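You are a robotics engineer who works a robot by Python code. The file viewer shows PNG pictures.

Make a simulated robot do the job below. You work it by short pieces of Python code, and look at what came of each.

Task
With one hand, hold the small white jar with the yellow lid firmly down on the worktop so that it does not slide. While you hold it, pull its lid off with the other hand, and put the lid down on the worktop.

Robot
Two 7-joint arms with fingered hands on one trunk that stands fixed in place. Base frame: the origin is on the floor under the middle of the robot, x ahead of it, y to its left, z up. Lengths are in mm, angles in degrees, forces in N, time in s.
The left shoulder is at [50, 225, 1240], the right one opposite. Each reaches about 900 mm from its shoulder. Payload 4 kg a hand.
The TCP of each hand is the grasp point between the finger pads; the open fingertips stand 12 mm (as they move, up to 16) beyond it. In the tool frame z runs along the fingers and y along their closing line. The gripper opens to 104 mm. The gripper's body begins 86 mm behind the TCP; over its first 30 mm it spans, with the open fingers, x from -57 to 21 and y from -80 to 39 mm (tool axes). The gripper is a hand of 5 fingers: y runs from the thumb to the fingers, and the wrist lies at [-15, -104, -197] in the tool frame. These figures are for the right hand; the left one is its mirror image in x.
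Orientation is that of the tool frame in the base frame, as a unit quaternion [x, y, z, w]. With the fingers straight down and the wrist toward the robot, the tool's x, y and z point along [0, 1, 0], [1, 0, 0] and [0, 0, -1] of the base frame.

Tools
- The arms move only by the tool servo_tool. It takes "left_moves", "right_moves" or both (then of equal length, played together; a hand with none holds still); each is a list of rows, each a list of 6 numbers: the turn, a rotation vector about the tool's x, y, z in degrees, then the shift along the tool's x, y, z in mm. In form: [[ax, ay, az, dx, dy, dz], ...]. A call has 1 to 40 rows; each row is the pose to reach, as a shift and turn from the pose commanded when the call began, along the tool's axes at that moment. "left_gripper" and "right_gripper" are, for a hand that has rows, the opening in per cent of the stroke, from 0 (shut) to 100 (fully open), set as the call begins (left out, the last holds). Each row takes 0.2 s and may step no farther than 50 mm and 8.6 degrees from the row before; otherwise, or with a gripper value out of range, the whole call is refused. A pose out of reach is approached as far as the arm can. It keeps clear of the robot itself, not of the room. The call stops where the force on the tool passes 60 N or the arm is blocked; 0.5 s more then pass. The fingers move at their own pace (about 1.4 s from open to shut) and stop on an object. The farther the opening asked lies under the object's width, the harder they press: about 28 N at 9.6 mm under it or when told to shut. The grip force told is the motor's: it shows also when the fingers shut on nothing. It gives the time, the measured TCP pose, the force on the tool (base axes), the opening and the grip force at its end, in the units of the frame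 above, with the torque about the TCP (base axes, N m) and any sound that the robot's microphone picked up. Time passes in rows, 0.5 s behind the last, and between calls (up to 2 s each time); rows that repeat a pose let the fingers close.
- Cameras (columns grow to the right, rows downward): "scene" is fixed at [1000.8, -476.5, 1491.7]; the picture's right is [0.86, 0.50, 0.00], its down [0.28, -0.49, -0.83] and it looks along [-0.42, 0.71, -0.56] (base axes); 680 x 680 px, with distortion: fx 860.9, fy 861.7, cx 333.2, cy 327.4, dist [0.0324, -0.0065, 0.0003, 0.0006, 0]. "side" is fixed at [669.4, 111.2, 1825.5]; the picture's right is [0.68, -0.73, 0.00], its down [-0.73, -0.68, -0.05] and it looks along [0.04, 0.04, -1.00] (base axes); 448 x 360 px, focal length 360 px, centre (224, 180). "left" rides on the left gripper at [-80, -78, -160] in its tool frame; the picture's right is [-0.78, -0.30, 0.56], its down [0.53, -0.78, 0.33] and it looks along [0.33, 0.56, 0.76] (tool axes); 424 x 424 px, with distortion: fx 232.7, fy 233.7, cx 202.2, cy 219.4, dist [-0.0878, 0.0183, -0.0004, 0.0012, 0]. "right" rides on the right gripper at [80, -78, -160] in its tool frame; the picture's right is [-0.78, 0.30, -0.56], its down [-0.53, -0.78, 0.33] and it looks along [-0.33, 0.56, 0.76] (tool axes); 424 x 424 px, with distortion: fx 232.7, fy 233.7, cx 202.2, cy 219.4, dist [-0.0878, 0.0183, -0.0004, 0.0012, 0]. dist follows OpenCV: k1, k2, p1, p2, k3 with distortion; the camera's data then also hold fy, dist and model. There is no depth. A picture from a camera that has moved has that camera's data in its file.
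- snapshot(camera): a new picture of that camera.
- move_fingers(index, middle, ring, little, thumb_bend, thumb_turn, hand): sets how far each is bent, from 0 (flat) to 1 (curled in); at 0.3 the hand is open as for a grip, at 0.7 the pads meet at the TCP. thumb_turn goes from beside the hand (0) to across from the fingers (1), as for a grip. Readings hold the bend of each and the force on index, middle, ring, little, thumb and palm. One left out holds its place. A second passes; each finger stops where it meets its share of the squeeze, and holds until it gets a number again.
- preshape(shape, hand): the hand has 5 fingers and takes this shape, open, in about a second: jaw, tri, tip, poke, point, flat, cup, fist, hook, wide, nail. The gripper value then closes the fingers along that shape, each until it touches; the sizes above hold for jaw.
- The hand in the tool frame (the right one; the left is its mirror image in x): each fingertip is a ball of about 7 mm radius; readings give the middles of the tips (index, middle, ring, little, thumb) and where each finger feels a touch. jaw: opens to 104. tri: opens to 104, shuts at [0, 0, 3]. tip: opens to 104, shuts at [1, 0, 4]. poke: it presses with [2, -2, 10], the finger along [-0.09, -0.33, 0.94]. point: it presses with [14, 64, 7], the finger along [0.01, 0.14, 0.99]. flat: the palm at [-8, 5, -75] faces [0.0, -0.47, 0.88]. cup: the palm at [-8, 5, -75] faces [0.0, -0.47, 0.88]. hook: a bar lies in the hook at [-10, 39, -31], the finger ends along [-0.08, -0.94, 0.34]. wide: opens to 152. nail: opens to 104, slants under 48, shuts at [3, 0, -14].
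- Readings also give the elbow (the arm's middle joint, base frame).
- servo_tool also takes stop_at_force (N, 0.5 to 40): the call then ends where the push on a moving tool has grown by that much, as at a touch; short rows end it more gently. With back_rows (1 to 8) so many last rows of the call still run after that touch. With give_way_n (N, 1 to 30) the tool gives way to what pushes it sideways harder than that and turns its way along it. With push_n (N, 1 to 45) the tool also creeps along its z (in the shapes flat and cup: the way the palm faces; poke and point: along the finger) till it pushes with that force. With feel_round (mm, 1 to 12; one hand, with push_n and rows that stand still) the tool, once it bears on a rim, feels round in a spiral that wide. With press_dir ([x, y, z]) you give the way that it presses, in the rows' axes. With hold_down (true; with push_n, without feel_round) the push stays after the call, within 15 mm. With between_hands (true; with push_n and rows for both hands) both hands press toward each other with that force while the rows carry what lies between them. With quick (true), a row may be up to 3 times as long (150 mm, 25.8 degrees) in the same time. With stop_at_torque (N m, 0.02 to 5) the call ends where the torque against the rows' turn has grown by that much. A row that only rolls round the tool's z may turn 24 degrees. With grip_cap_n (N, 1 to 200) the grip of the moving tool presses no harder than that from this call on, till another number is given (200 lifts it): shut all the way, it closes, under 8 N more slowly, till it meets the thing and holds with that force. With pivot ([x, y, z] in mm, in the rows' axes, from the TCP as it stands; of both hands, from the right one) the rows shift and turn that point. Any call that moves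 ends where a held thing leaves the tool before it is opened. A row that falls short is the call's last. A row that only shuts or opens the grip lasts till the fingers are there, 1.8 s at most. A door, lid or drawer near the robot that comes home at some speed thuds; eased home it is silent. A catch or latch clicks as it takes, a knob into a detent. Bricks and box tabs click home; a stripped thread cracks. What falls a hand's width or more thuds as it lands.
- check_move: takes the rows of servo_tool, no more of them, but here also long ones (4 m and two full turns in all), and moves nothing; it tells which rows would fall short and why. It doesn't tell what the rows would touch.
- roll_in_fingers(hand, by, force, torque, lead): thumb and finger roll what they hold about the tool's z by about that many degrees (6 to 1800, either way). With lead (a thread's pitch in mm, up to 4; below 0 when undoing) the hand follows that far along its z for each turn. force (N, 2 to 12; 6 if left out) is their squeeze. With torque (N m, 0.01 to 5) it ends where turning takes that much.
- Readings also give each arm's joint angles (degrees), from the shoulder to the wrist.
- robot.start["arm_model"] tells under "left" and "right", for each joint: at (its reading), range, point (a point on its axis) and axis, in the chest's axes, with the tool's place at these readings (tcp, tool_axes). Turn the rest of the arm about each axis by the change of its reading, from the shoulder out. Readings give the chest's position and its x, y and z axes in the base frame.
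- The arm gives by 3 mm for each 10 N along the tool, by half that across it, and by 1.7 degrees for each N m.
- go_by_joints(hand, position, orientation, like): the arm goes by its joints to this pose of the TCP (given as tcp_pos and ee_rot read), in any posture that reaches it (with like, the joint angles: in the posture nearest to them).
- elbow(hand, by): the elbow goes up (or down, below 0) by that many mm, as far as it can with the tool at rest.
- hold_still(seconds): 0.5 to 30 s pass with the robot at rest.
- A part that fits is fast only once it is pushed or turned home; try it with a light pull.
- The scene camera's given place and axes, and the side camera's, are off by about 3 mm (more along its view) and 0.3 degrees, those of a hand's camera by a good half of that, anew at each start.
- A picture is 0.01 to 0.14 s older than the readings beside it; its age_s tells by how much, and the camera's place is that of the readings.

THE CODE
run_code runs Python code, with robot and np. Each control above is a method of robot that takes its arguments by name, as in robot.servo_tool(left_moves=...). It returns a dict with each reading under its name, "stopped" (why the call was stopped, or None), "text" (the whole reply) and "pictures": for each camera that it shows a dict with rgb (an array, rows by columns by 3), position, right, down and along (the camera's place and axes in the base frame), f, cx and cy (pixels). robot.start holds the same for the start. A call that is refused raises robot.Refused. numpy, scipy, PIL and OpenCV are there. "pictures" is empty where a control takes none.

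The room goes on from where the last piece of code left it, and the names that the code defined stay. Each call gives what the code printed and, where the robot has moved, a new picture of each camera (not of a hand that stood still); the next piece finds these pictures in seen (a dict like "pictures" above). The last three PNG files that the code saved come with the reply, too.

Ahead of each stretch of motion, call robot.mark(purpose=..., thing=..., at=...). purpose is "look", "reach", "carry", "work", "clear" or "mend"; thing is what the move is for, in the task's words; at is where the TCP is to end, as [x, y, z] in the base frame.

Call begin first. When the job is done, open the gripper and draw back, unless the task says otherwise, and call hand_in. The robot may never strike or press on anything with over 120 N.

Request:
begin()

```text
The code runs in /workdir/runs/start0.
time_s: 0.0
left_tcp_pos: [536.4, 348.3, 1101.9]
left_ee_rot: [0.658, 0.753, 0.0, 0.001]
left_wrist_force: [0.3, 0.5, -0.1]
left_ft_torque: [-0.02, 0.01, 0.02]
left_finger_gap: 103.6
left_gripper_force: 0.0
left_shape: jaw
left_bend: [0.3, 0.3, 0.3, 0.3, 0.3, 0.97]
left_finger forces: [0.1, 0.0, 0.0, 0.2, 0.0, 0.0]
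left_fingertips: [[-6.2, 57.7, 3.6], [11.2, 58.8, 4.1], [26.8, 60.3, 0.2], [43.1, 57.1, -19.1], [-0.5, -59.3, 2.0]]
left_joint angles: [48.2, 57.6, -25.1, 113.8, 52.7, -95.7, 39.3]
left_elbow: [207.1, 518.7, 1121.3]
right_tcp_pos: [620.9, -178.1, 1122.7]
right_ee_rot: [0.657, 0.754, 0.0, 0.0]
right_wrist_force: [0.3, 0.4, -0.1]
right_ft_torque: [0.0, 0.0, 0.02]
right_finger_gap: 103.5
right_gripper_force: 0.1
right_shape: jaw
right_bend: [0.3, 0.3, 0.3, 0.3, 0.3, 0.97]
right_finger forces: [0.1, 0.0, 0.0, 0.1, 0.0, 0.1]
right_fingertips: [[6.4, 57.0, 2.8], [-11.2, 58.7, 3.9], [-27.5, 59.7, -0.8], [-42.6, 57.1, -19.1], [0.0, -58.7, 1.9]]
right_joint angles: [67.3, 33.9, -43.1, 98.0, 48.4, -95.1, 34.5]
right_elbow: [332.9, -408.8, 1138.0]
chest position: [0.8, 0.0, 1240.6]
chest axes: [[1.0, 0.0, 0.0], [0.0, 1.0, 0.0], [0.0, 0.0, 1.0]]
at 0 s; pictures: scene, right, left, side
```

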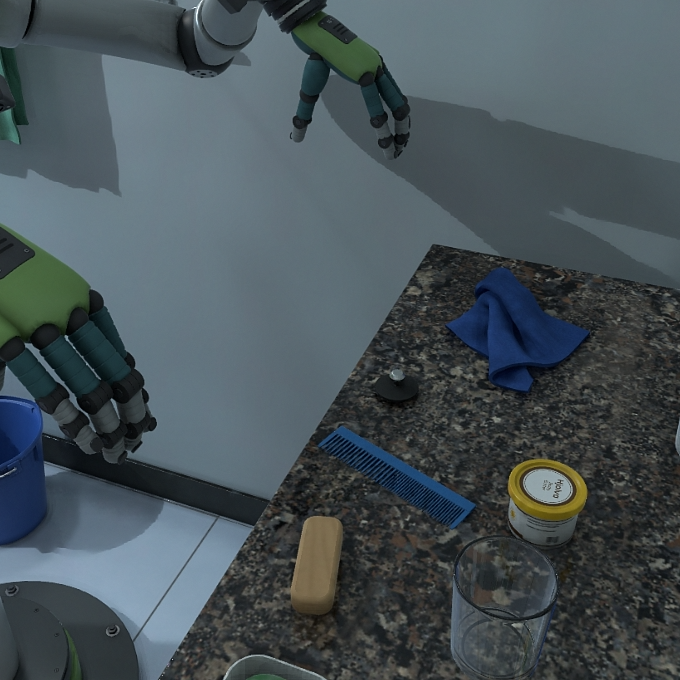

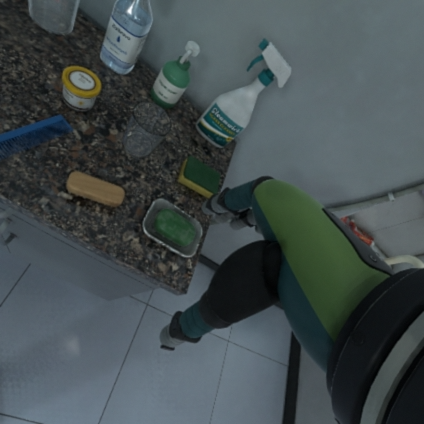

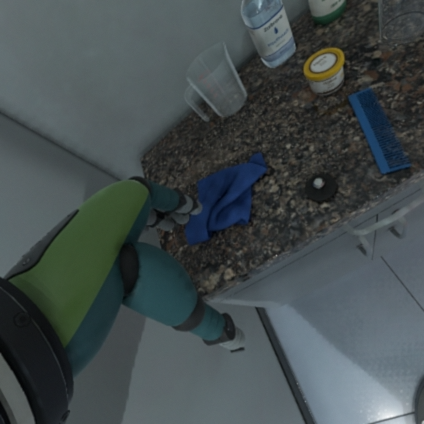

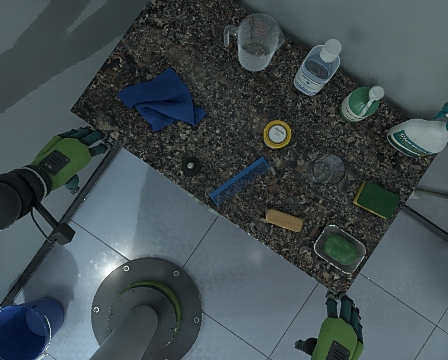

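```python
from PIL import Image
import cv2, json
S=robot.start
print(S.keys())
P=S['pictures']
for k,v in P.items():
    print(k,{a:(b if a!='rgb' else b.shape) for a,b in v.items()})
print(json.dumps(S['arm_model'],default=lambda o:o.tolist()))
def crop(p,box,s,name):
    im=Image.fromarray(p['rgb']).crop(box); im=im.resize((im.width*s,im.height*s),Image.LANCZOS); im.save(name)
crop(P['scene'],(480,440,620,580),7,'a.png')
crop(P['side'],(200,20,440,240),4,'b.png')
crop(P['right'],(30,20,190,180),6,'c.png')
```

```text
dict_keys(['stopped', 'text', 'time_s', 'left_tcp_pos', 'left_ee_rot', 'left_wrist_force', 'left_ft_torque', 'left_finger_gap', 'left_gripper_force', 'left_shape', 'left_bend', 'left_finger forces', 'left_fingertips', 'left_joint angles', 'left_elbow', 'right_tcp_pos', 'right_ee_rot', 'right_wrist_force', 'right_ft_torque', 'right_finger_gap', 'right_gripper_force', 'right_shape', 'right_bend', 'right_finger forces', 'right_fingertips', 'right_joint angles', 'right_elbow', 'chest position', 'chest axes', 'pictures', 'arm_model'])
scene {'position': array([1000.8, -476.5, 1491.7]), 'right': array([0.8636, 0.5041, 0.    ]), 'down': array([ 0.2832, -0.4851, -0.8273]), 'along': array([-0.4171,  0.7145, -0.5617]), 'f': 860.9, 'cx': 333.2, 'cy': 327.4, 'fy': 861.7, 'dist': array([ 0.0324, -0.0065,  0.0003,  0.0006,  0.    ]), 'model': 'radial', 'age_s': 0.12, 'rgb': (680, 680, 3)}
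right {'position': array([ 533.3, -111.2, 1283.4]), 'right': array([ 0.3971, -0.7296,  0.5569]), 'down': array([-0.6986, -0.6338, -0.3321]), 'along': array([ 0.5953, -0.2571, -0.7613]), 'f': 232.7, 'cx': 202.2, 'cy': 219.4, 'fy': 233.7, 'dist': array([-0.0878,  0.0183, -0.0004,  0.0012,  0.    ]), 'model': 'radial', 'age_s': 0.026, 'rgb': (424, 424, 3)}
left {'position': array([ 470.1,  257.7, 1261.4]), 'right': array([-0.1879, -0.8091, -0.5568]), 'down': array([-0.8426,  0.4241, -0.3319]), 'along': array([ 0.5047,  0.4068, -0.7614]), 'f': 232.7, 'cx': 202.2, 'cy': 219.4, 'fy': 233.7, 'dist': array([-0.0878,  0.0183, -0.0004,  0.0012,  0.    ]), 'model': 'radial', 'age_s': 0.055, 'rgb': (424, 424, 3)}
side {'position': array([ 669.4,  111.2, 1825.5]), 'right': array([ 0.6821, -0.7313,  0.    ]), 'down': array([-0.7303, -0.6811, -0.052 ]), 'along': array([ 0.038 ,  0.0355, -0.9986]), 'f': 359.7, 'cx': 224.0, 'cy': 180.0, 'age_s': 0.118, 'rgb': (360, 448, 3)}
{"left": {"at": [48.17, 57.63, -25.15, 113.84, 52.68, -95.68, 39.33], "range": [[-66.0, 170.0], [-23.0, 147.0], [-147.0, 147.0], [2.0, 144.0], [-164.0, 164.0], [-115.0, 115.0], [-172.0, 172.0]], "point": [[50.0, 155.0, 0.0], [50.0, 225.0, 0.0], [91.9, 313.7, -37.5], [207.1, 516.1, -116.3], [288.5, 471.7, -62.0], [431.2, 348.4, 59.7], [463.9, 352.9, 15.7]], "axis": [[0.0, -1.0, 0.0], [0.6669, 0.0, 0.7451], [-0.3989, -0.8446, 0.357], [0.2863, -0.4846, -0.8266], [-0.6357, 0.5494, -0.5423], [-0.3966, -0.8351, -0.3813], [-0.5961, -0.0816, 0.7987]], "slides": [false, false, false, false, false, false, false], "tcp": [536.6, 347.7, -137.6], "tool_axes": [[-0.1357, 0.9907, -0.0001], [0.9907, 0.1357, -0.0001], [-0.0001, -0.0001, -1.0]]}, "right": {"at": [67.3, 33.93, -43.12, 98.02, 48.44, -95.14, 34.46], "range": [[-66.0, 170.0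], [-23.0, 147.0], [-147.0, 147.0], [2.0, 144.0], [-164.0, 164.0], [-115.0, 115.0], [-172.0, 172.0]], "point": [[50.0, -155.0, 0.0], [50.0, -225.0, 0.0], [130.4, -283.6, -33.6], [330.6, -409.0, -101.6], [402.5, -350.9, -46.7], [519.3, -207.4, 80.3], [552.1, -203.0, 36.3]], "axis": [[0.0, -1.0, 0.0], [-0.386, 0.0, -0.9225], [0.7655, -0.5581, -0.3202], [-0.1121, -0.6057, 0.7878], [0.5206, 0.6395, 0.5657], [0.559, -0.7561, 0.3403], [0.5962, 0.0813, -0.7987]], "slides": [false, false, false, false, false, false, false], "tcp": [620.7, -178.5, -117.0], "tool_axes": [[-0.1349, 0.9909, 0.0002], [0.9909, 0.1349, -0.0001], [-0.0002, 0.0002, -1.0]]}}
at 0 s; pictures: a.png, b.png, c.png
```

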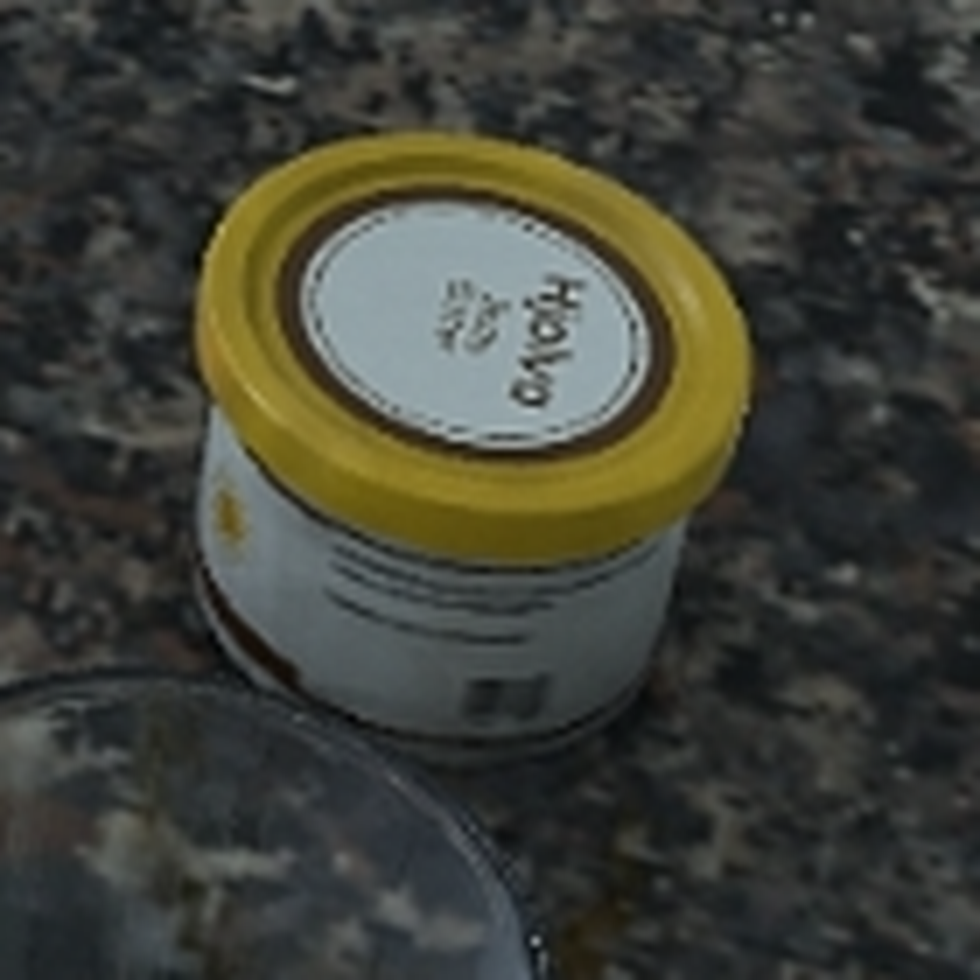

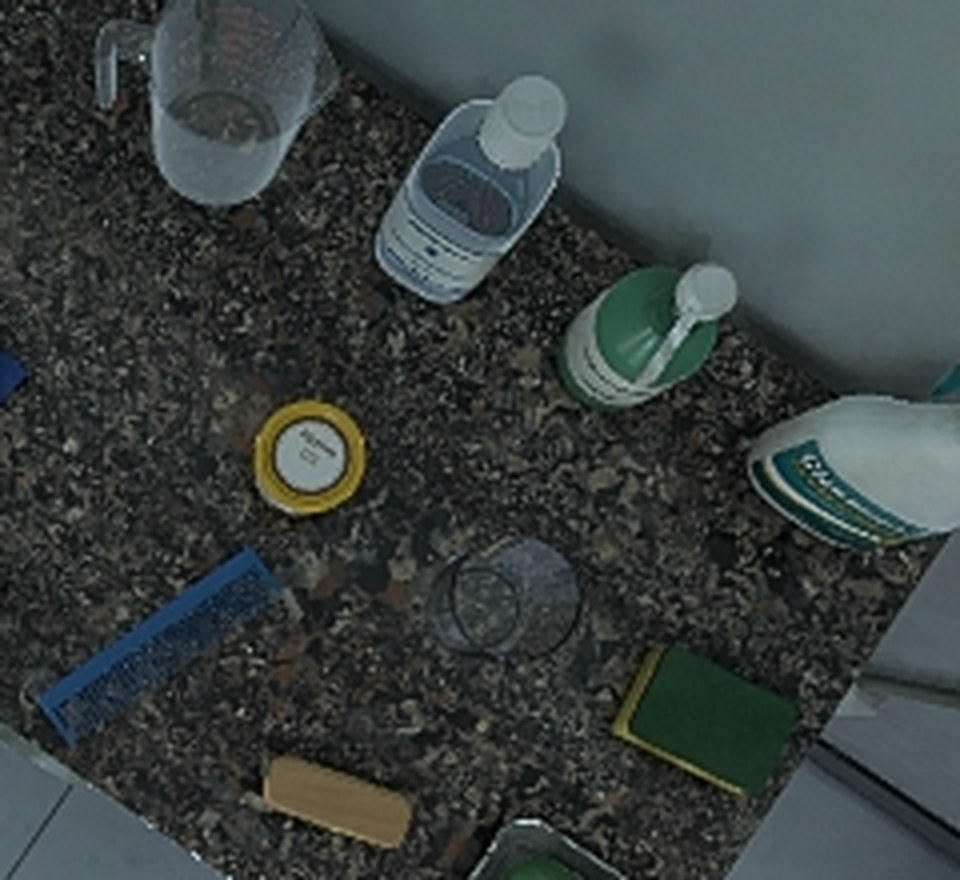

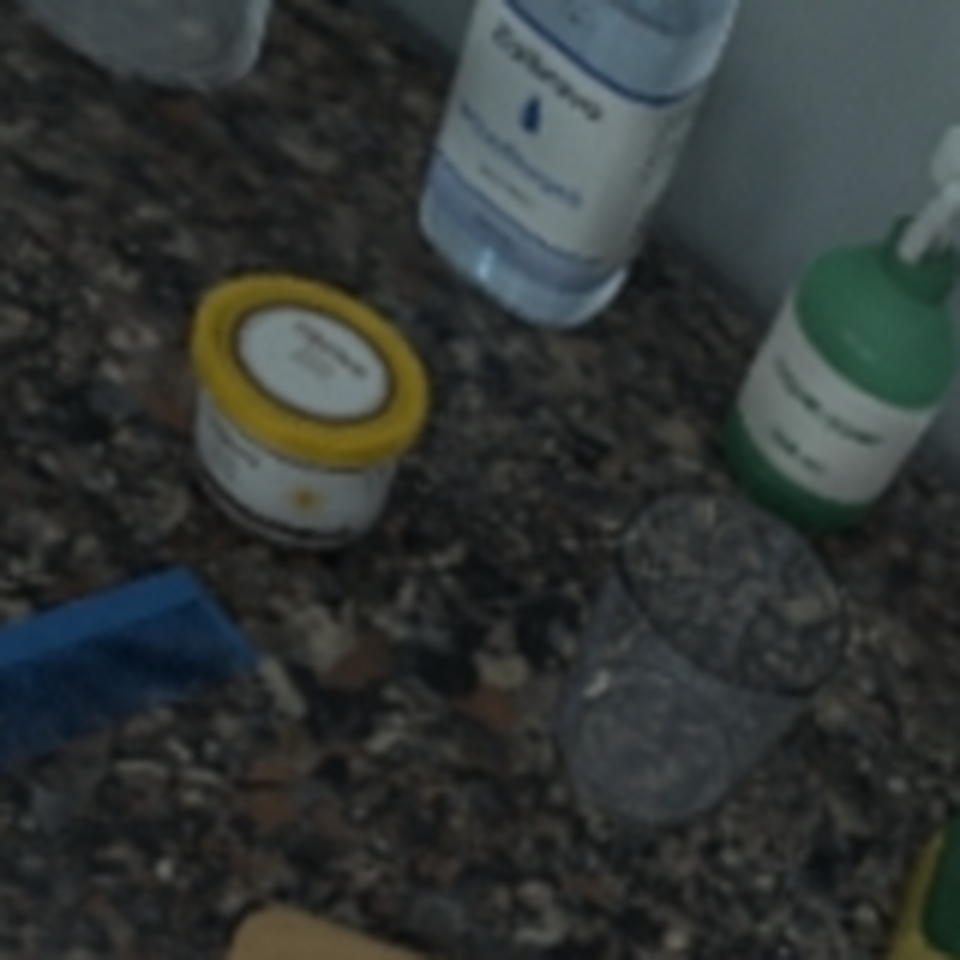

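```python
from scipy.spatial.transform import Rotation as Rot
from scipy.optimize import least_squares
def K(p): return np.array([[p['f'],0,p['cx']],[0,p.get('fy',p['f']),p['cy']],[0,0,1.]])
def D(p): return np.array(p.get('dist',np.zeros(5)),float)
def RC(p):
    M=np.array([p['right'],p['down'],p['along']],float); u,s,v=np.linalg.svd(M); return u@v
def ray(p,uv):
    n=cv2.undistortPoints(np.array([[uv]],float),K(p),D(p))[0,0]
    d=RC(p).T@np.array([n[0],n[1],1]); return np.array(p['position'],float),d/np.linalg.norm(d)
def proj(p,X):
    X=np.atleast_2d(np.array(X,float)); c=(X-p['position'])@RC(p).T
    return cv2.projectPoints(c,np.zeros(3),np.zeros(3),K(p),D(p))[0][:,0]
def tri(obs):
    A=np.zeros((3,3));b=np.zeros(3);rs=[]
    for p,uv in obs:
        o,d=ray(p,uv);M=np.eye(3)-np.outer(d,d);A+=M;b+=M@o;rs.append((M,o))
    X=np.linalg.solve(A,b);return X.round(1),[round(float(np.linalg.norm(M@(X-o))),1) for M,o in rs]
def onz(p,uv,z):
    o,d=ray(p,uv);return (o+d*(z-o[2])/d[2]).round(1)
crop(P['left'],(270,10,420,200),6,'a.png')
# label centre
def yellow(p,box):
    h=cv2.cvtColor(p['rgb'],cv2.COLOR_RGB2HSV)
    m=((h[...,0]>18)&(h[...,0]<35)&(h[...,1]>140)&(h[...,2]>60)).astype(np.uint8)
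    mm=np.zeros_like(m);mm[box[1]:box[3],box[0]:box[2]]=1
    return m*mm
bx={'scene':(500,450,595,530),'side':(255,112,298,156),'right':(55,60,108,105),'left':(295,40,350,90)}
obs=[]
for k in bx:
    m=yellow(P[k],bx[k]);cs,hi=cv2.findContours(m,cv2.RETR_CCOMP,cv2.CHAIN_APPROX_NONE)
    cs=sorted(cs,key=lambda c:-cv2.contourArea(c))
    print(k,[np.round(np.r_[e[0],e[1],e[2]],1) for e in [cv2.fitEllipse(c) for c in cs[:2]]])
    obs.append((P[k],cv2.fitEllipse(cs[1])[0]))
print(tri(obs))
print(tri(obs[:2]))
crop(P['scene'],(280,230,680,680),2,'b.png')
crop(P['side'],(60,0,448,320),3,'c.png')
```

```text
scene [array([547. , 489.3,  57.5,  79.1, 105.9]), array([547.2, 485.8,  38.5,  58.1, 105.7])]
side [array([276.7, 133.4,  25.3,  26.3, 128.4]), array([277.2, 133.4,  21. ,  22.5,  35.3])]
right [array([ 81.1,  81.1,  26.5,  40.9, 117.5]), array([ 81.7,  80. ,  18.6,  29.3, 116.3])]
left [array([323.6,  63.4,  26.9,  44.7,  61.7]), array([322.8,  62.4,  18.3,  30.4,  62.8])]
(array([880.7, 121.3, 921.3]), [1.7, 4.2, 3.2, 2.5])
(array([881. , 124.7, 921.2]), [1.4, 1.4])
at 0 s; pictures: a.png, b.png, c.png
```

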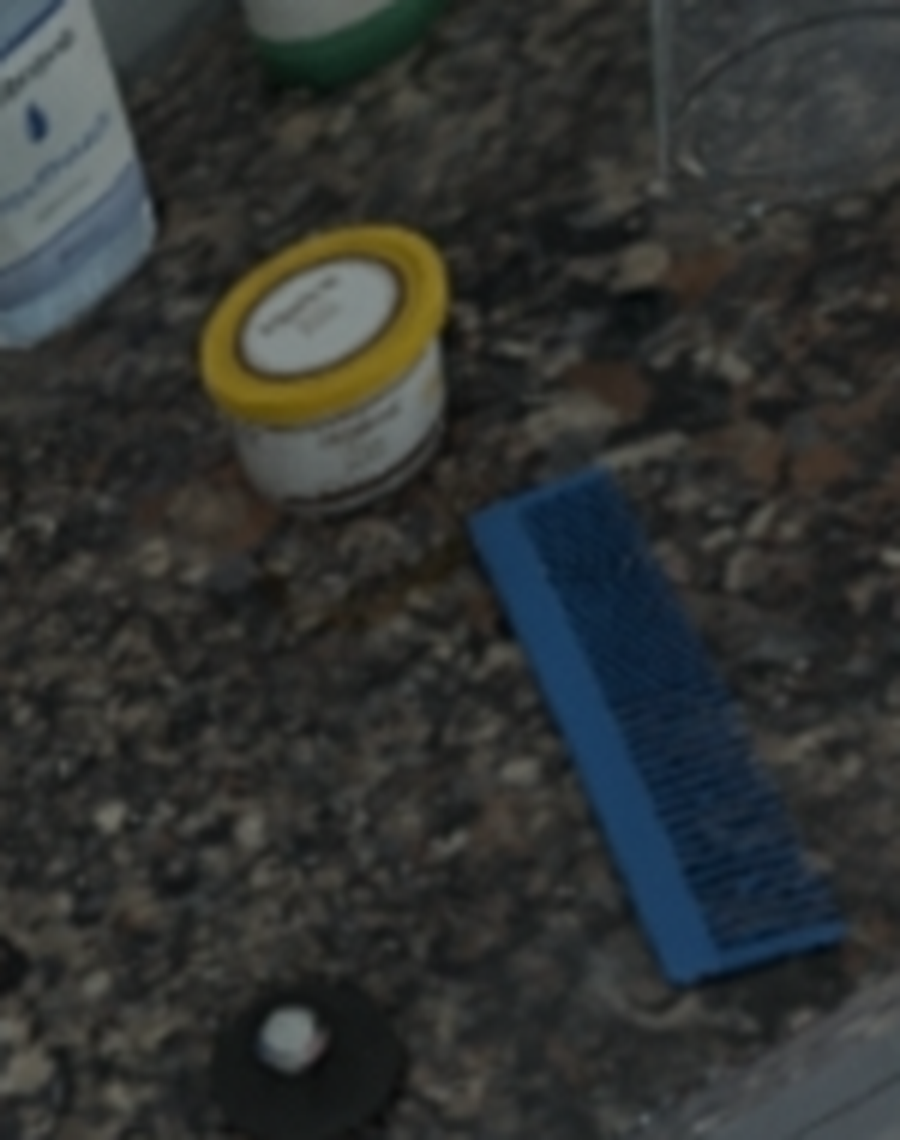

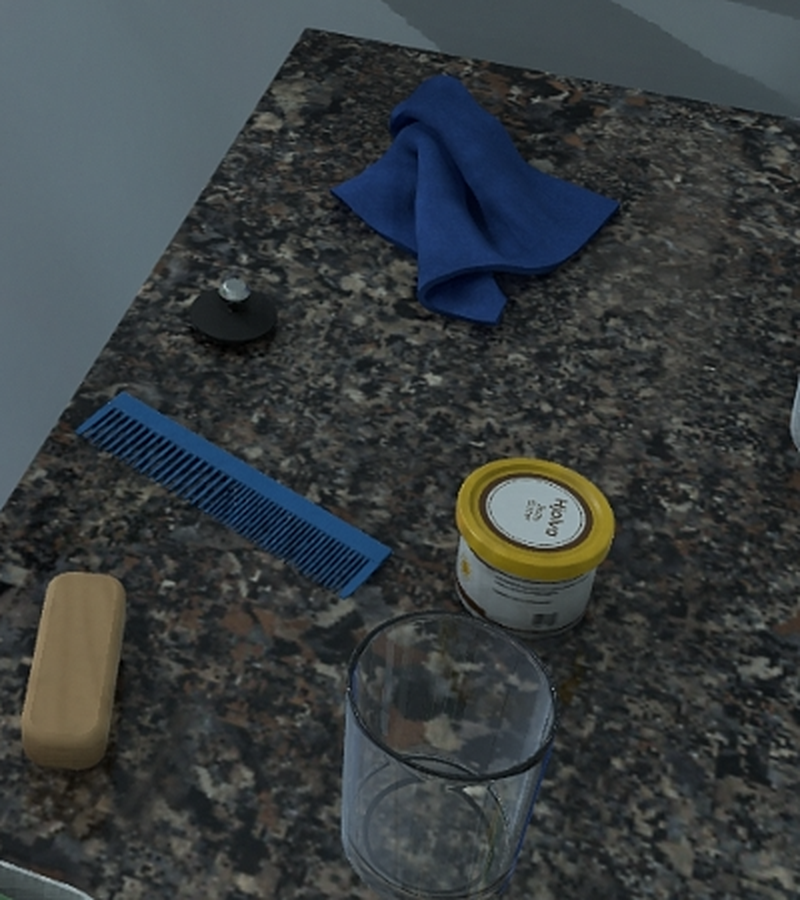

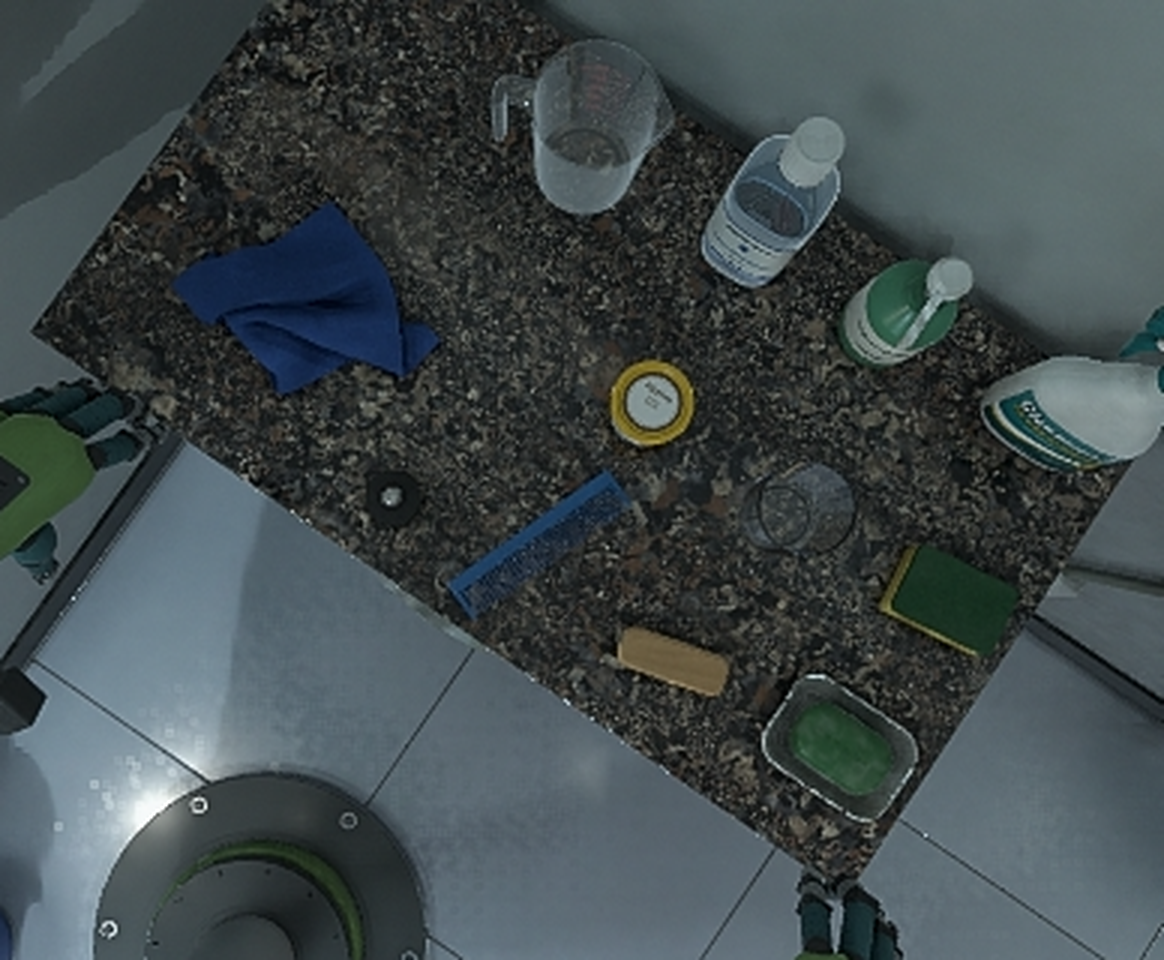

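```python
sc,sd,rc,lc=P['scene'],P['side'],P['right'],P['left']
print('comb corner',tri([(sc,(280+391/2,230+550/2)),(sd,(60+612/3-.3,472/3-.3)),(rc,(30+183/6-.4,20+567/6-.4)),(lc,(270+470/6-.4,10+517/6-.4))]))
print('comb corner2',tri([(sc,(280+123/2,230+392/2)),(sd,(60+447/3-.3,587/3-.3)),(lc,(270+675/6-.4,10+982/6-.4))]))
print('table corner',tri([(sc,(280+305/2,230+28/2)),(sd,(60+31/3,330/3))]))
print('plug',tri([(sc,(280+234/2,230+288/2)),(sd,(60+392/3,496/3)),(lc,(270+291/6,10+1038/6))]))
def q2R(q): return Rot.from_quat(q).as_matrix()
def relrow(p0,R0,p1,R1):
    return list(np.degrees(Rot.from_matrix(R0.T@R1).as_rotvec()))+list(R0.T@(np.array(p1)-p0))
pR,RR=np.array(S['right_tcp_pos']),q2R(S['right_ee_rot'])
pL,RL=np.array(S['left_tcp_pos']),q2R(S['left_ee_rot'])
r=robot.check_move(right_moves=[relrow(pR,RR,[881,122,930],RR)]);print(r['text'])
r=robot.check_move(left_moves=[relrow(pL,RL,[881,122,930],RL)]);print(r['text'])
print(r.keys())
```

```text
comb corner (array([819.7, 108.7, 875.1]), [2.2, 2.5, 2.3, 1.0])
comb corner2 (array([647.8, 145.3, 876.9]), [0.4, 1.5, 1.8])
table corner (array([561.2, 571.9, 876.1]), [1.6, 1.6])
plug (array([671.2, 232.1, 898.3]), [1.1, 2.7, 2.7])
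right hand would fall short: row 1 (row 1: the arm is stretched; short by 146.0 mm and 0.0 degrees; no clear posture reaches the last pose from here)
right fingertips at the last pose, as now bent (base frame): [[938.0, 135.0, 927.0], [941.0, 118.0, 926.0], [944.0, 101.0, 930.0], [944.0, 86.0, 949.0], [823.0, 113.0, 928.0]]
left hand would fall short: row 1 (row 1: the arm is stretched; short by 69.0 mm and 0.0 degrees; no clear posture reaches the last pose from here)
left fingertips at the last pose, as now bent (base frame): [[940.0, 124.0, 927.0], [938.0, 141.0, 926.0], [937.0, 158.0, 930.0], [932.0, 172.0, 949.0], [823.0, 114.0, 928.0]]
dict_keys(['stopped', 'text', 'left hand would fall short', 'left fingertips at the last pose, as now bent (base frame)', 'pictures'])
at 0 s; pictures: scene, side
```

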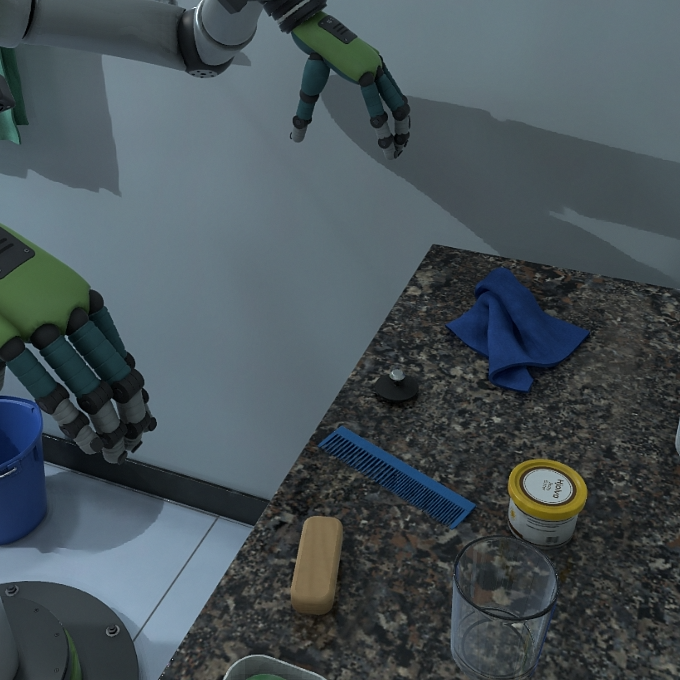

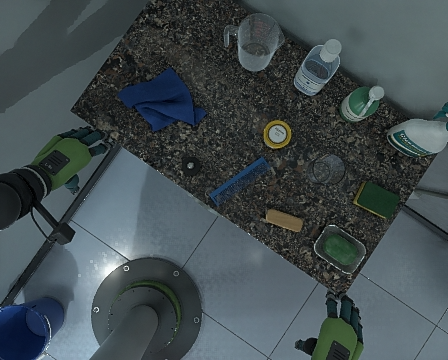

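```python
# top-down map at worktop height
ZT=873.
def ortho(p,z,x0=560,x1=1120,y0=-260,y1=420,s=1.5):
    xs=np.arange(x1,x0,-1/s);ys=np.arange(y1,y0,-1/s)
    X,Y=np.meshgrid(xs,ys,indexing='ij')
    uv=proj(p,np.c_[X.ravel(),Y.ravel(),np.full(X.size,z)]).reshape(*X.shape,2).astype(np.float32)
    im=cv2.remap(p['rgb'],uv[...,0],uv[...,1],cv2.INTER_CUBIC)
    im=np.clip(im*1.5,0,255).astype(np.uint8)
    for x in range(int(np.ceil(x0/50)*50),x1,50):
        r=int((x1-x)*s);cv2.line(im,(0,r),(im.shape[1],r),(255,255,255),1);cv2.putText(im,str(x),(2,r-2),0,.45,(255,255,0),1)
    for y in range(int(np.ceil(y0/50)*50),y1,50):
        c=int((y1-y)*s);cv2.line(im,(c,0),(c,im.shape[0]),(255,255,255),1);cv2.putText(im,str(y),(c+2,12),0,.45,(255,255,0),1)
    return im
Image.fromarray(ortho(sd,ZT)).save('a.png')
def cropb(p,box,s,name,g=1.5):
    im=Image.fromarray(np.clip(p['rgb']*g,0,255).astype(np.uint8)).crop(box); im=im.resize((im.width*s,im.height*s),Image.LANCZOS); im.save(name)
cropb(sc,(180,0,440,180),4,'b.png')
cropb(sc,(0,200,200,480),4,'c.png')
```

```text
at 0 s; pictures: a.png, b.png, c.png
```

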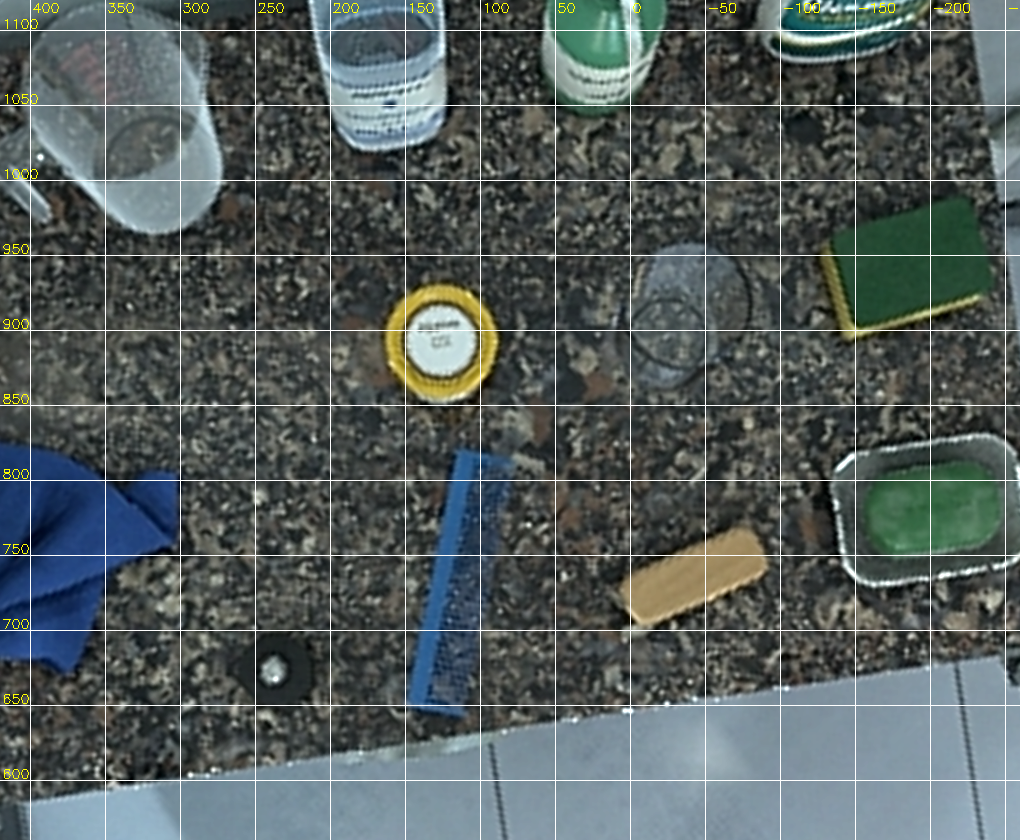

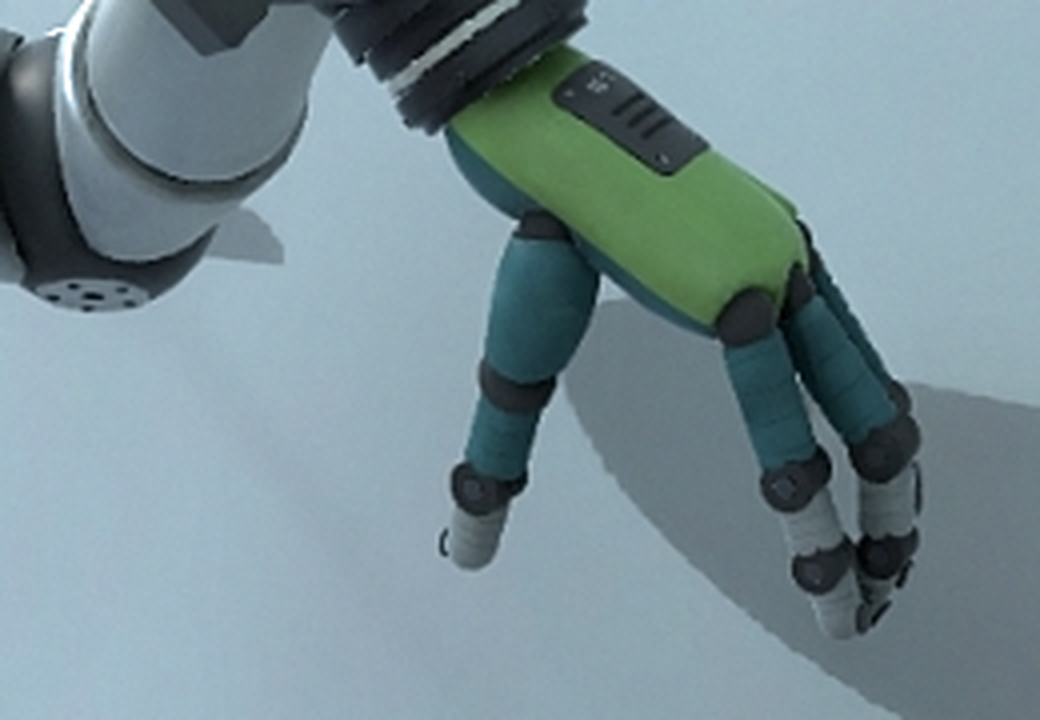

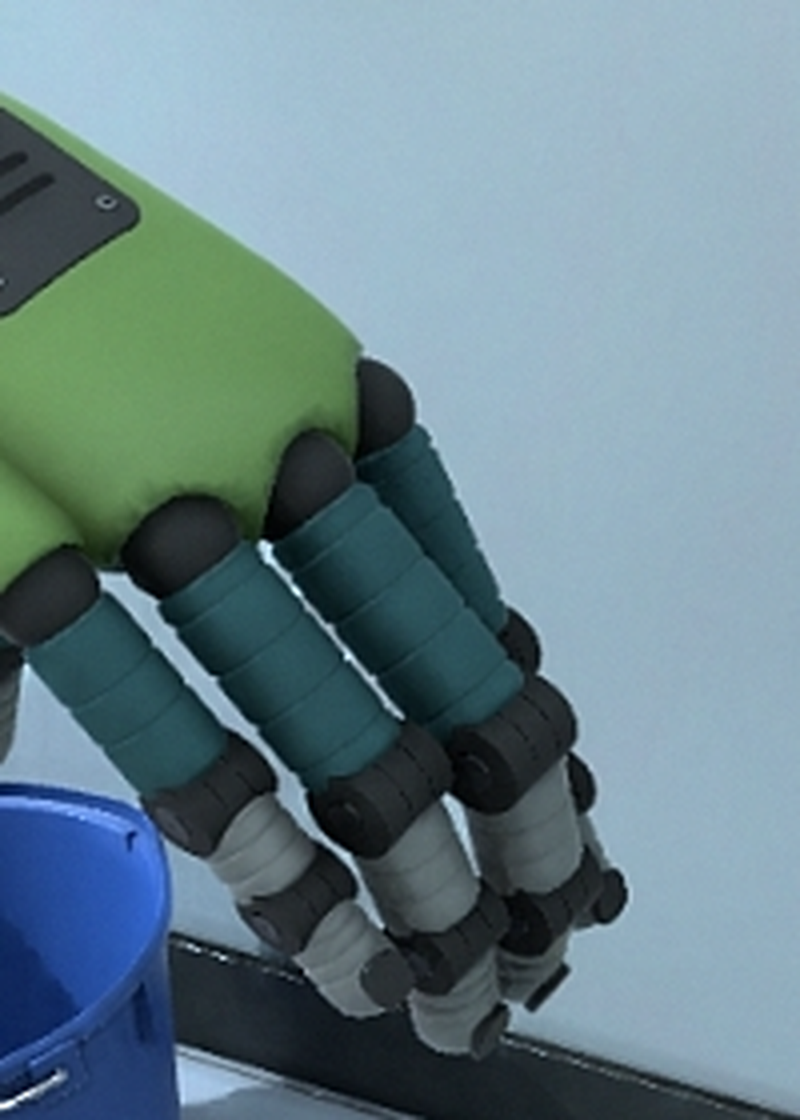

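```python
def ontool(p,uv,pos,R,x):
    o,d=ray(p,uv);o=R.T@(o-pos);d=R.T@d
    return (o+d*(x-o[0])/d[0]).round(0)
f=lambda u,v:(180+u/4-.4,v/4-.4)
for n,uv,x in [('iMCP',(748,318),-14),('iPIP',(797,478),-10),('iDIP',(823,565),-8),('itip',(838,612),-6),('mPIP',(886,445),9),('mDIP',(888,548),10),('tCMC',(543,228),-5),('tMCP',(517,385),-3),('tIP',(489,486),-1),('ttip',(473,548),0)]:
    print(n,ontool(sc,f(*uv),pL,RL,x))
print(proj(sc,pL+np.array(S['left_fingertips'])@RL.T)*4-[720-1.6,-1.6])
f=lambda u,v:(u/4-.4,200+v/4-.4)
print(proj(sc,pR+np.array(S['right_fingertips'])@RR.T)*4-[-1.6,800-1.6])
for n,uv,x in [('lMCP',(50,600),-47),('lPIP',(208,795),-45),('lDIP',(298,900),-44),('ltip',(360,975),-43),('rMCP',(183,550),-28),('rPIP',(380,790),-28),('rDIP',(450,940),-28),('rtip',(455,1015),-27.5),('mMCP',(310,490),-8),('mPIP',(512,745),-10),('mDIP',(550,905),-11),('iMCP',(370,410),14)]:
    print(n,ontool(sc,f(*uv),pR,RR,x))
# jar fit by overlay
def circ(c,r,z,n=90):
    a=np.linspace(0,2*np.pi,n);return np.c_[c[0]+r*np.cos(a),c[1]+r*np.sin(a),np.full(n,z)]
def overlay(p,box,s,curves,name,g=1.5):
    im=Image.fromarray(np.clip(p['rgb']*g,0,255).astype(np.uint8)).crop(box); im=np.array(im.resize((im.width*s,im.height*s),Image.LANCZOS))
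    for C,col in curves:
        uv=(proj(p,C)-box[:2]+.5)*s-.5
        cv2.polylines(im,[uv.round().astype(np.int32)],False,col,1,cv2.LINE_AA)
    Image.fromarray(im).save(name)
c=onz(sc,(547.2,485.8),921)[:2];print(c)
cur=[(circ(c,34,923),(255,0,0)),(circ(c,35.5,913),(255,0,0)),(circ(c,32,913),(0,255,255)),(circ(c,31.5,874),(0,255,0))]
overlay(sc,(490,445,605,560),8,cur,'a.png')
overlay(rc,(50,55,115,120),14,cur,'b.png')
overlay(lc,(290,35,360,105),13,cur,'c.png')
```

```text
iMCP [-14.  29. -88.]
iPIP [-10.  43. -43.]
iDIP [ -8.  51. -19.]
itip [-6. 55. -5.]
mPIP [  9.  62. -49.]
mDIP [ 10.  64. -19.]
tCMC [  -5.  -35. -102.]
tMCP [ -3. -45. -56.]
tIP [ -1. -55. -24.]
ttip [  0. -61.  -4.]
[[845.2596399  640.70620738]
 [868.90977734 620.56270815]
 [891.94247175 589.06161416]
 [902.60439084 504.55398486]
 [478.79067992 568.16364729]]
[[ 589.68173899  901.57341563]
 [ 539.43927755  976.07848645]
 [ 482.51485636 1020.29338463]
 [ 393.2540164   988.66993133]
 [  -5.61650819  754.00924472]]
lMCP [-47.  13. -82.]
lPIP [-45.  32. -50.]
lDIP [-44.  44. -33.]
ltip [-43.  52. -20.]
rMCP [-28.  21. -80.]
rPIP [-28.  49. -44.]
rDIP [-28.  57. -17.]
rtip [-28.  55.  -0.]
mMCP [ -8.  29. -80.]
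mPIP [-10.  60. -43.]
mDIP [-11.  63. -12.]
iMCP [ 14.  24. -80.]
[879.7 124. ]
at 0 s; pictures: a.png, b.png, c.png
```

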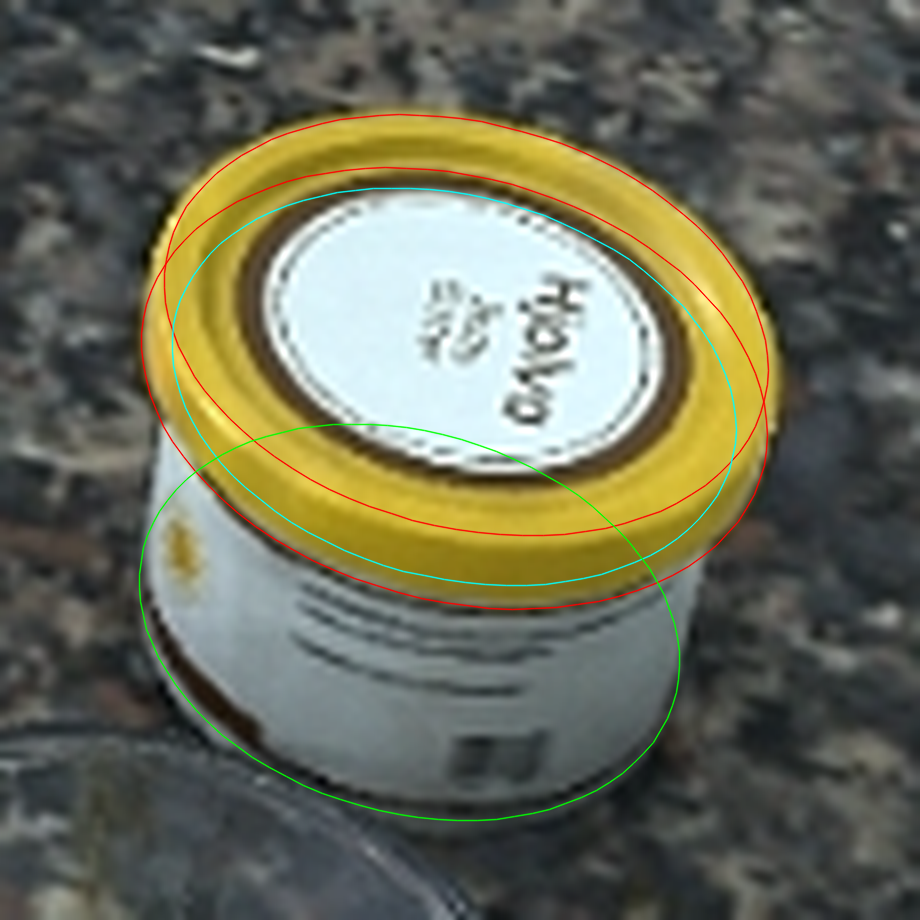

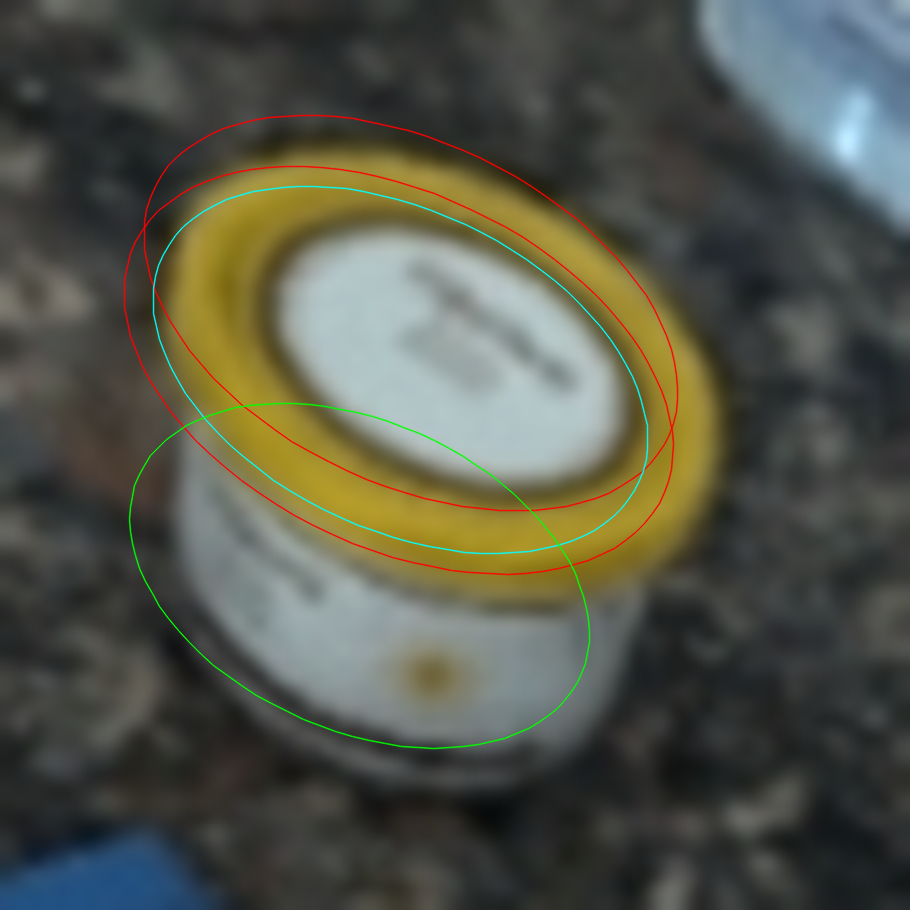

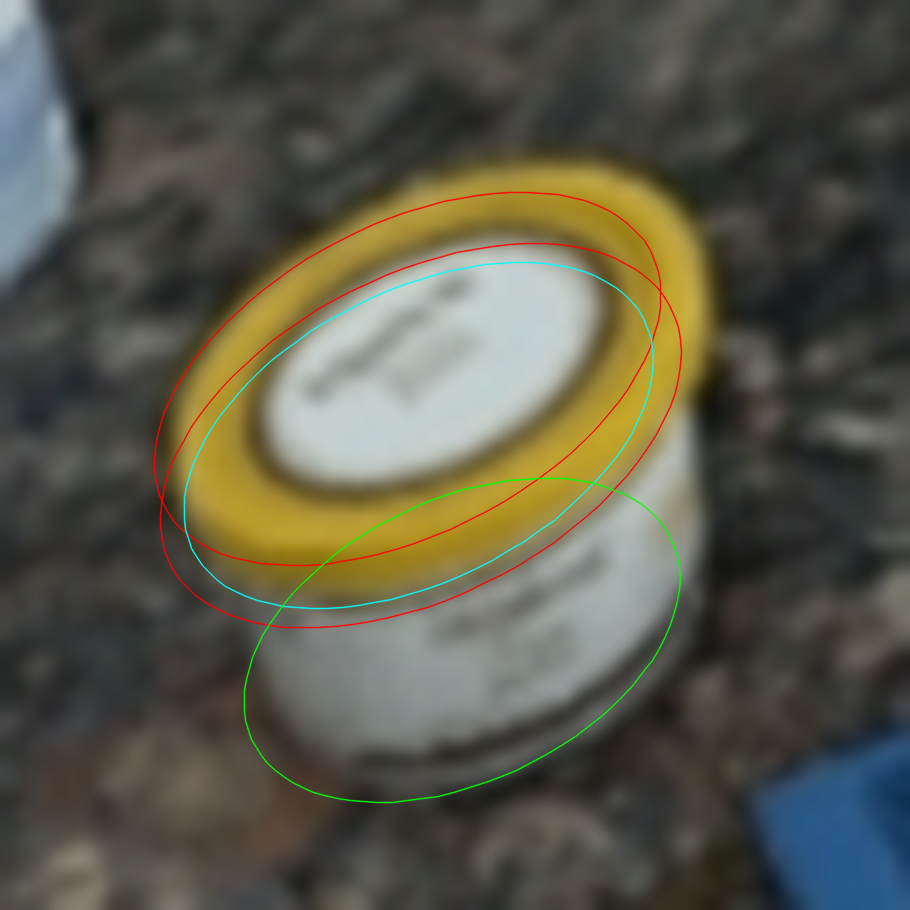

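```python
import copy
def orth(p,z,x0,x1,y0,y1,s):
    xs=x0+np.arange(int((x1-x0)*s))/s;ys=y0+np.arange(int((y1-y0)*s))/s
    X,Y=np.meshgrid(xs,ys,indexing='ij')
    uv=proj(p,np.c_[X.ravel(),Y.ravel(),np.full(X.size,z)]).reshape(*X.shape,2).astype(np.float32)
    g=cv2.cvtColor(p['rgb'],cv2.COLOR_RGB2GRAY).astype(np.float32)
    im=cv2.remap(g,uv[...,0],uv[...,1],cv2.INTER_CUBIC,borderValue=0)
    h,w=g.shape;ok=(uv[...,0]>3)&(uv[...,0]<w-4)&(uv[...,1]>3)&(uv[...,1]<h-4)
    return cv2.GaussianBlur(im,(0,0),1.5*s)-cv2.GaussianBlur(im,(0,0),8*s),ok
def match(pa,pb,z,thr=.6,hw=20,sr=14):
    x0,x1,y0,y1=600,1060,-200,560
    A,oa=orth(pa,z,x0,x1,y0,y1,1);B,ob=orth(pb,z,x0,x1,y0,y1,1);out=[]
    for i in range(hw+sr,A.shape[0]-hw-sr,20):
        for j in range(hw+sr,A.shape[1]-hw-sr,20):
            if x0+i<648-0.135*(y0+j)+30: continue
            if not(oa[i-hw:i+hw+1,j-hw:j+hw+1].all() and ob[i-hw-sr:i+hw+sr+1,j-hw-sr:j+hw+sr+1].all()):continue
            T=A[i-hw:i+hw+1,j-hw:j+hw+1]
            if np.abs(T).max()>32: continue
            r=cv2.matchTemplate(B[i-hw-sr:i+hw+sr+1,j-hw-sr:j+hw+sr+1],T,cv2.TM_CCOEFF_NORMED)
            a,b=np.unravel_index(r.argmax(),r.shape)
            if r[a,b]<thr or min(a,b)==0 or max(a,b)==2*sr:continue
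            da=.5*(r[a-1,b]-r[a+1,b])/(r[a-1,b]-2*r[a,b]+r[a+1,b]);db=.5*(r[a,b-1]-r[a,b+1])/(r[a,b-1]-2*r[a,b]+r[a,b+1])
            out.append((proj(pa,[x0+i,y0+j,z])[0],proj(pb,[x0+i+a+da-sr,y0+j+b+db-sr,z])[0]))
    return out
def adj(p,v):
    q=dict(p);M=RC(p);q['position']=np.array(p['position'])+M.T@v[:3]
    M2=Rot.from_rotvec(np.radians(v[3:])).as_matrix()@M
    q['right'],q['down'],q['along']=M2;return q
def onzs(p,uv,z):
    n=cv2.undistortPoints(np.array(uv,float).reshape(-1,1,2),K(p),D(p))[:,0]
    d=np.c_[n,np.ones(len(n))]@RC(p);o=np.array(p['position']);return o+d*((z-o[2])/d[:,2])[:,None]
names=['scene','side','left','right']
sig={'scene':[3,3,5,.3,.3,.3],'side':[3,3,5,.3,.3,.3],'left':[1.8]*3+[.2]*3,'right':[1.8]*3+[.2]*3}
def bundle(pics,M,extra=None):
    def res(x):
        v={n:x[6*i:6*i+6] for i,n in enumerate(names)};z=x[24];r=[v[n]/sig[n] for n in names]
        Q={k:adj(p,v[n]) for k,(n,p) in pics.items()}
        for (a,b),m in M.items():
            if len(m)==0: continue
            d=(onzs(Q[a],[u[0] for u in m],z)-onzs(Q[b],[u[1] for u in m],z))[:,:2].ravel()/1.0
            r.append(np.sign(d)*np.sqrt(np.log1p(d*d)))
        if extra: r.append(extra(Q,x))
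        return np.concatenate(r)
    s=least_squares(res,np.r_[np.zeros(24),873.]);x=s.x
    cov=np.linalg.inv(s.jac.T@s.jac)
    print('z',x[24].round(1),'+-',np.sqrt(cov[24,24]).round(1),'rms',np.sqrt(np.mean(s.fun[24:]**2)).round(2))
    V={n:x[6*i:6*i+6] for i,n in enumerate(names)}
    for n in names: print(n,V[n].round(2))
    return V,x[24]
pics={n:(n,P[n]) for n in names};M={}
for i,a in enumerate(names):
    for b in names[i+1:]:
        M[a,b]=match(P[a],P[b],873.);print(a,b,len(M[a,b]))
V,ZT=bundle(pics,M)
Q={n:adj(P[n],V[n]) for n in names}
print(tri([(Q[n],o[1]) for n,o in zip(bx,obs)]))
print(proj(Q['scene'],pL+np.array(S['left_fingertips'])@RL.T)*4-[720-1.6,-1.6])
print(proj(Q['scene'],pR+np.array(S['right_fingertips'])@RR.T)*4-[-1.6,800-1.6])
```

```text
scene side 164
scene left 106
scene right 35
side left 111
side right 34
left right 99
z 870.9 +- 2.2 rms 0.63
scene [ 1.48 -0.25  5.88  0.3   0.03  0.04]
side [ 0.46  1.17  0.53  0.18 -0.21 -0.12]
left [ 0.65 -0.57  1.65 -0.   -0.05  0.13]
right [ 0.86  0.38 -2.   -0.09  0.08 -0.18]
(array([881.1, 119.5, 921.6]), [0.1, 0.6, 0.5, 0.5])
[[843.79895008 618.68289977]
 [867.69261434 598.42857476]
 [890.96104908 566.70778536]
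 [901.81198173 481.49091102]
 [474.98309632 545.431505  ]]
[[ 574.6356881   888.11021927]
 [ 523.51421574  963.4020142 ]
 [ 465.51534381 1008.17548633]
 [ 374.49827785  976.46603527]
 [ -25.49863289  738.45344337]]
at 0 s; pictures: none, as the robot has not moved
```

```python
JAR0=np.array([881.1,119.5])
cur=[(circ(JAR0,34.5,923),(255,0,0)),(circ(JAR0,35.5,914),(255,0,0)),(circ(JAR0,32,913),(0,255,255)),(circ(JAR0,31.5,ZT+1),(0,255,0))]
overlay(Q['scene'],(490,445,605,560),8,cur,'a.png')
overlay(Q['right'],(50,55,115,120),14,cur,'b.png')
def Rz(a): return Rot.from_euler('z',a,degrees=True).as_matrix()
def Rx(a): return Rot.from_euler('x',a,degrees=True).as_matrix()
def Ry(a): return Rot.from_euler('y',a,degrees=True).as_matrix()
def RLeft(head,p,roll=0):
    # z heading 'head', pitched down p, y to the left of it; roll>0 lifts the finger side
    B=np.array([[0,0,1],[0,1,0],[-1,0,0.]])
    return Rz(head)@Rx(roll)@Ry(p)@B
def RRight(th,a,b=0):
    # y heading th, hand top leaning to the right by a; b>0 lifts the finger side
    B=np.array([[0,1,0],[1,0,0],[0,0,-1.]])
    return Rz(th)@Ry(-b)@Rx(a)@B
AM=S['arm_model']
WL=np.array(AM['left']['tool_axes']).T.T@(np.array(AM['left']['point'][5])-AM['left']['tcp']);print(WL)
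WR=np.array(AM['right']['tool_axes'])@(np.array(AM['right']['point'][5])-AM['right']['tcp']);print(WR)
SHL=np.array([50.8,225,1240.6]);SHR=np.array([50.8,-225,1240.6])
import io,contextlib
for head,p,yc in [(-35,35,0),(-35,35,8),(-38,35,15),(-40,35,22),(-40,45,22)]:
    R=RLeft(head,p);t=np.r_[JAR0,ZT+20]-R@np.array([5,yc,8])
    r=robot.check_move(left_moves=[relrow(pL,RL,t,R)])
    print(head,p,yc,np.linalg.norm(t+R@WL-SHL).round(1),r['text'].split('\n')[0])
```

```text
[  14.97654 -104.34452 -197.28953]
[ -14.91869 -104.3956  -197.2855 ]
-35 35 0 678.5 every row is in reach
-35 35 8 675.2 every row is in reach
-38 35 15 671.1 every row is in reach
-40 35 22 667.2 every row is in reach
-40 45 22 675.1 every row is in reach
at 0 s; pictures: scene, side, a.png, b.png
```

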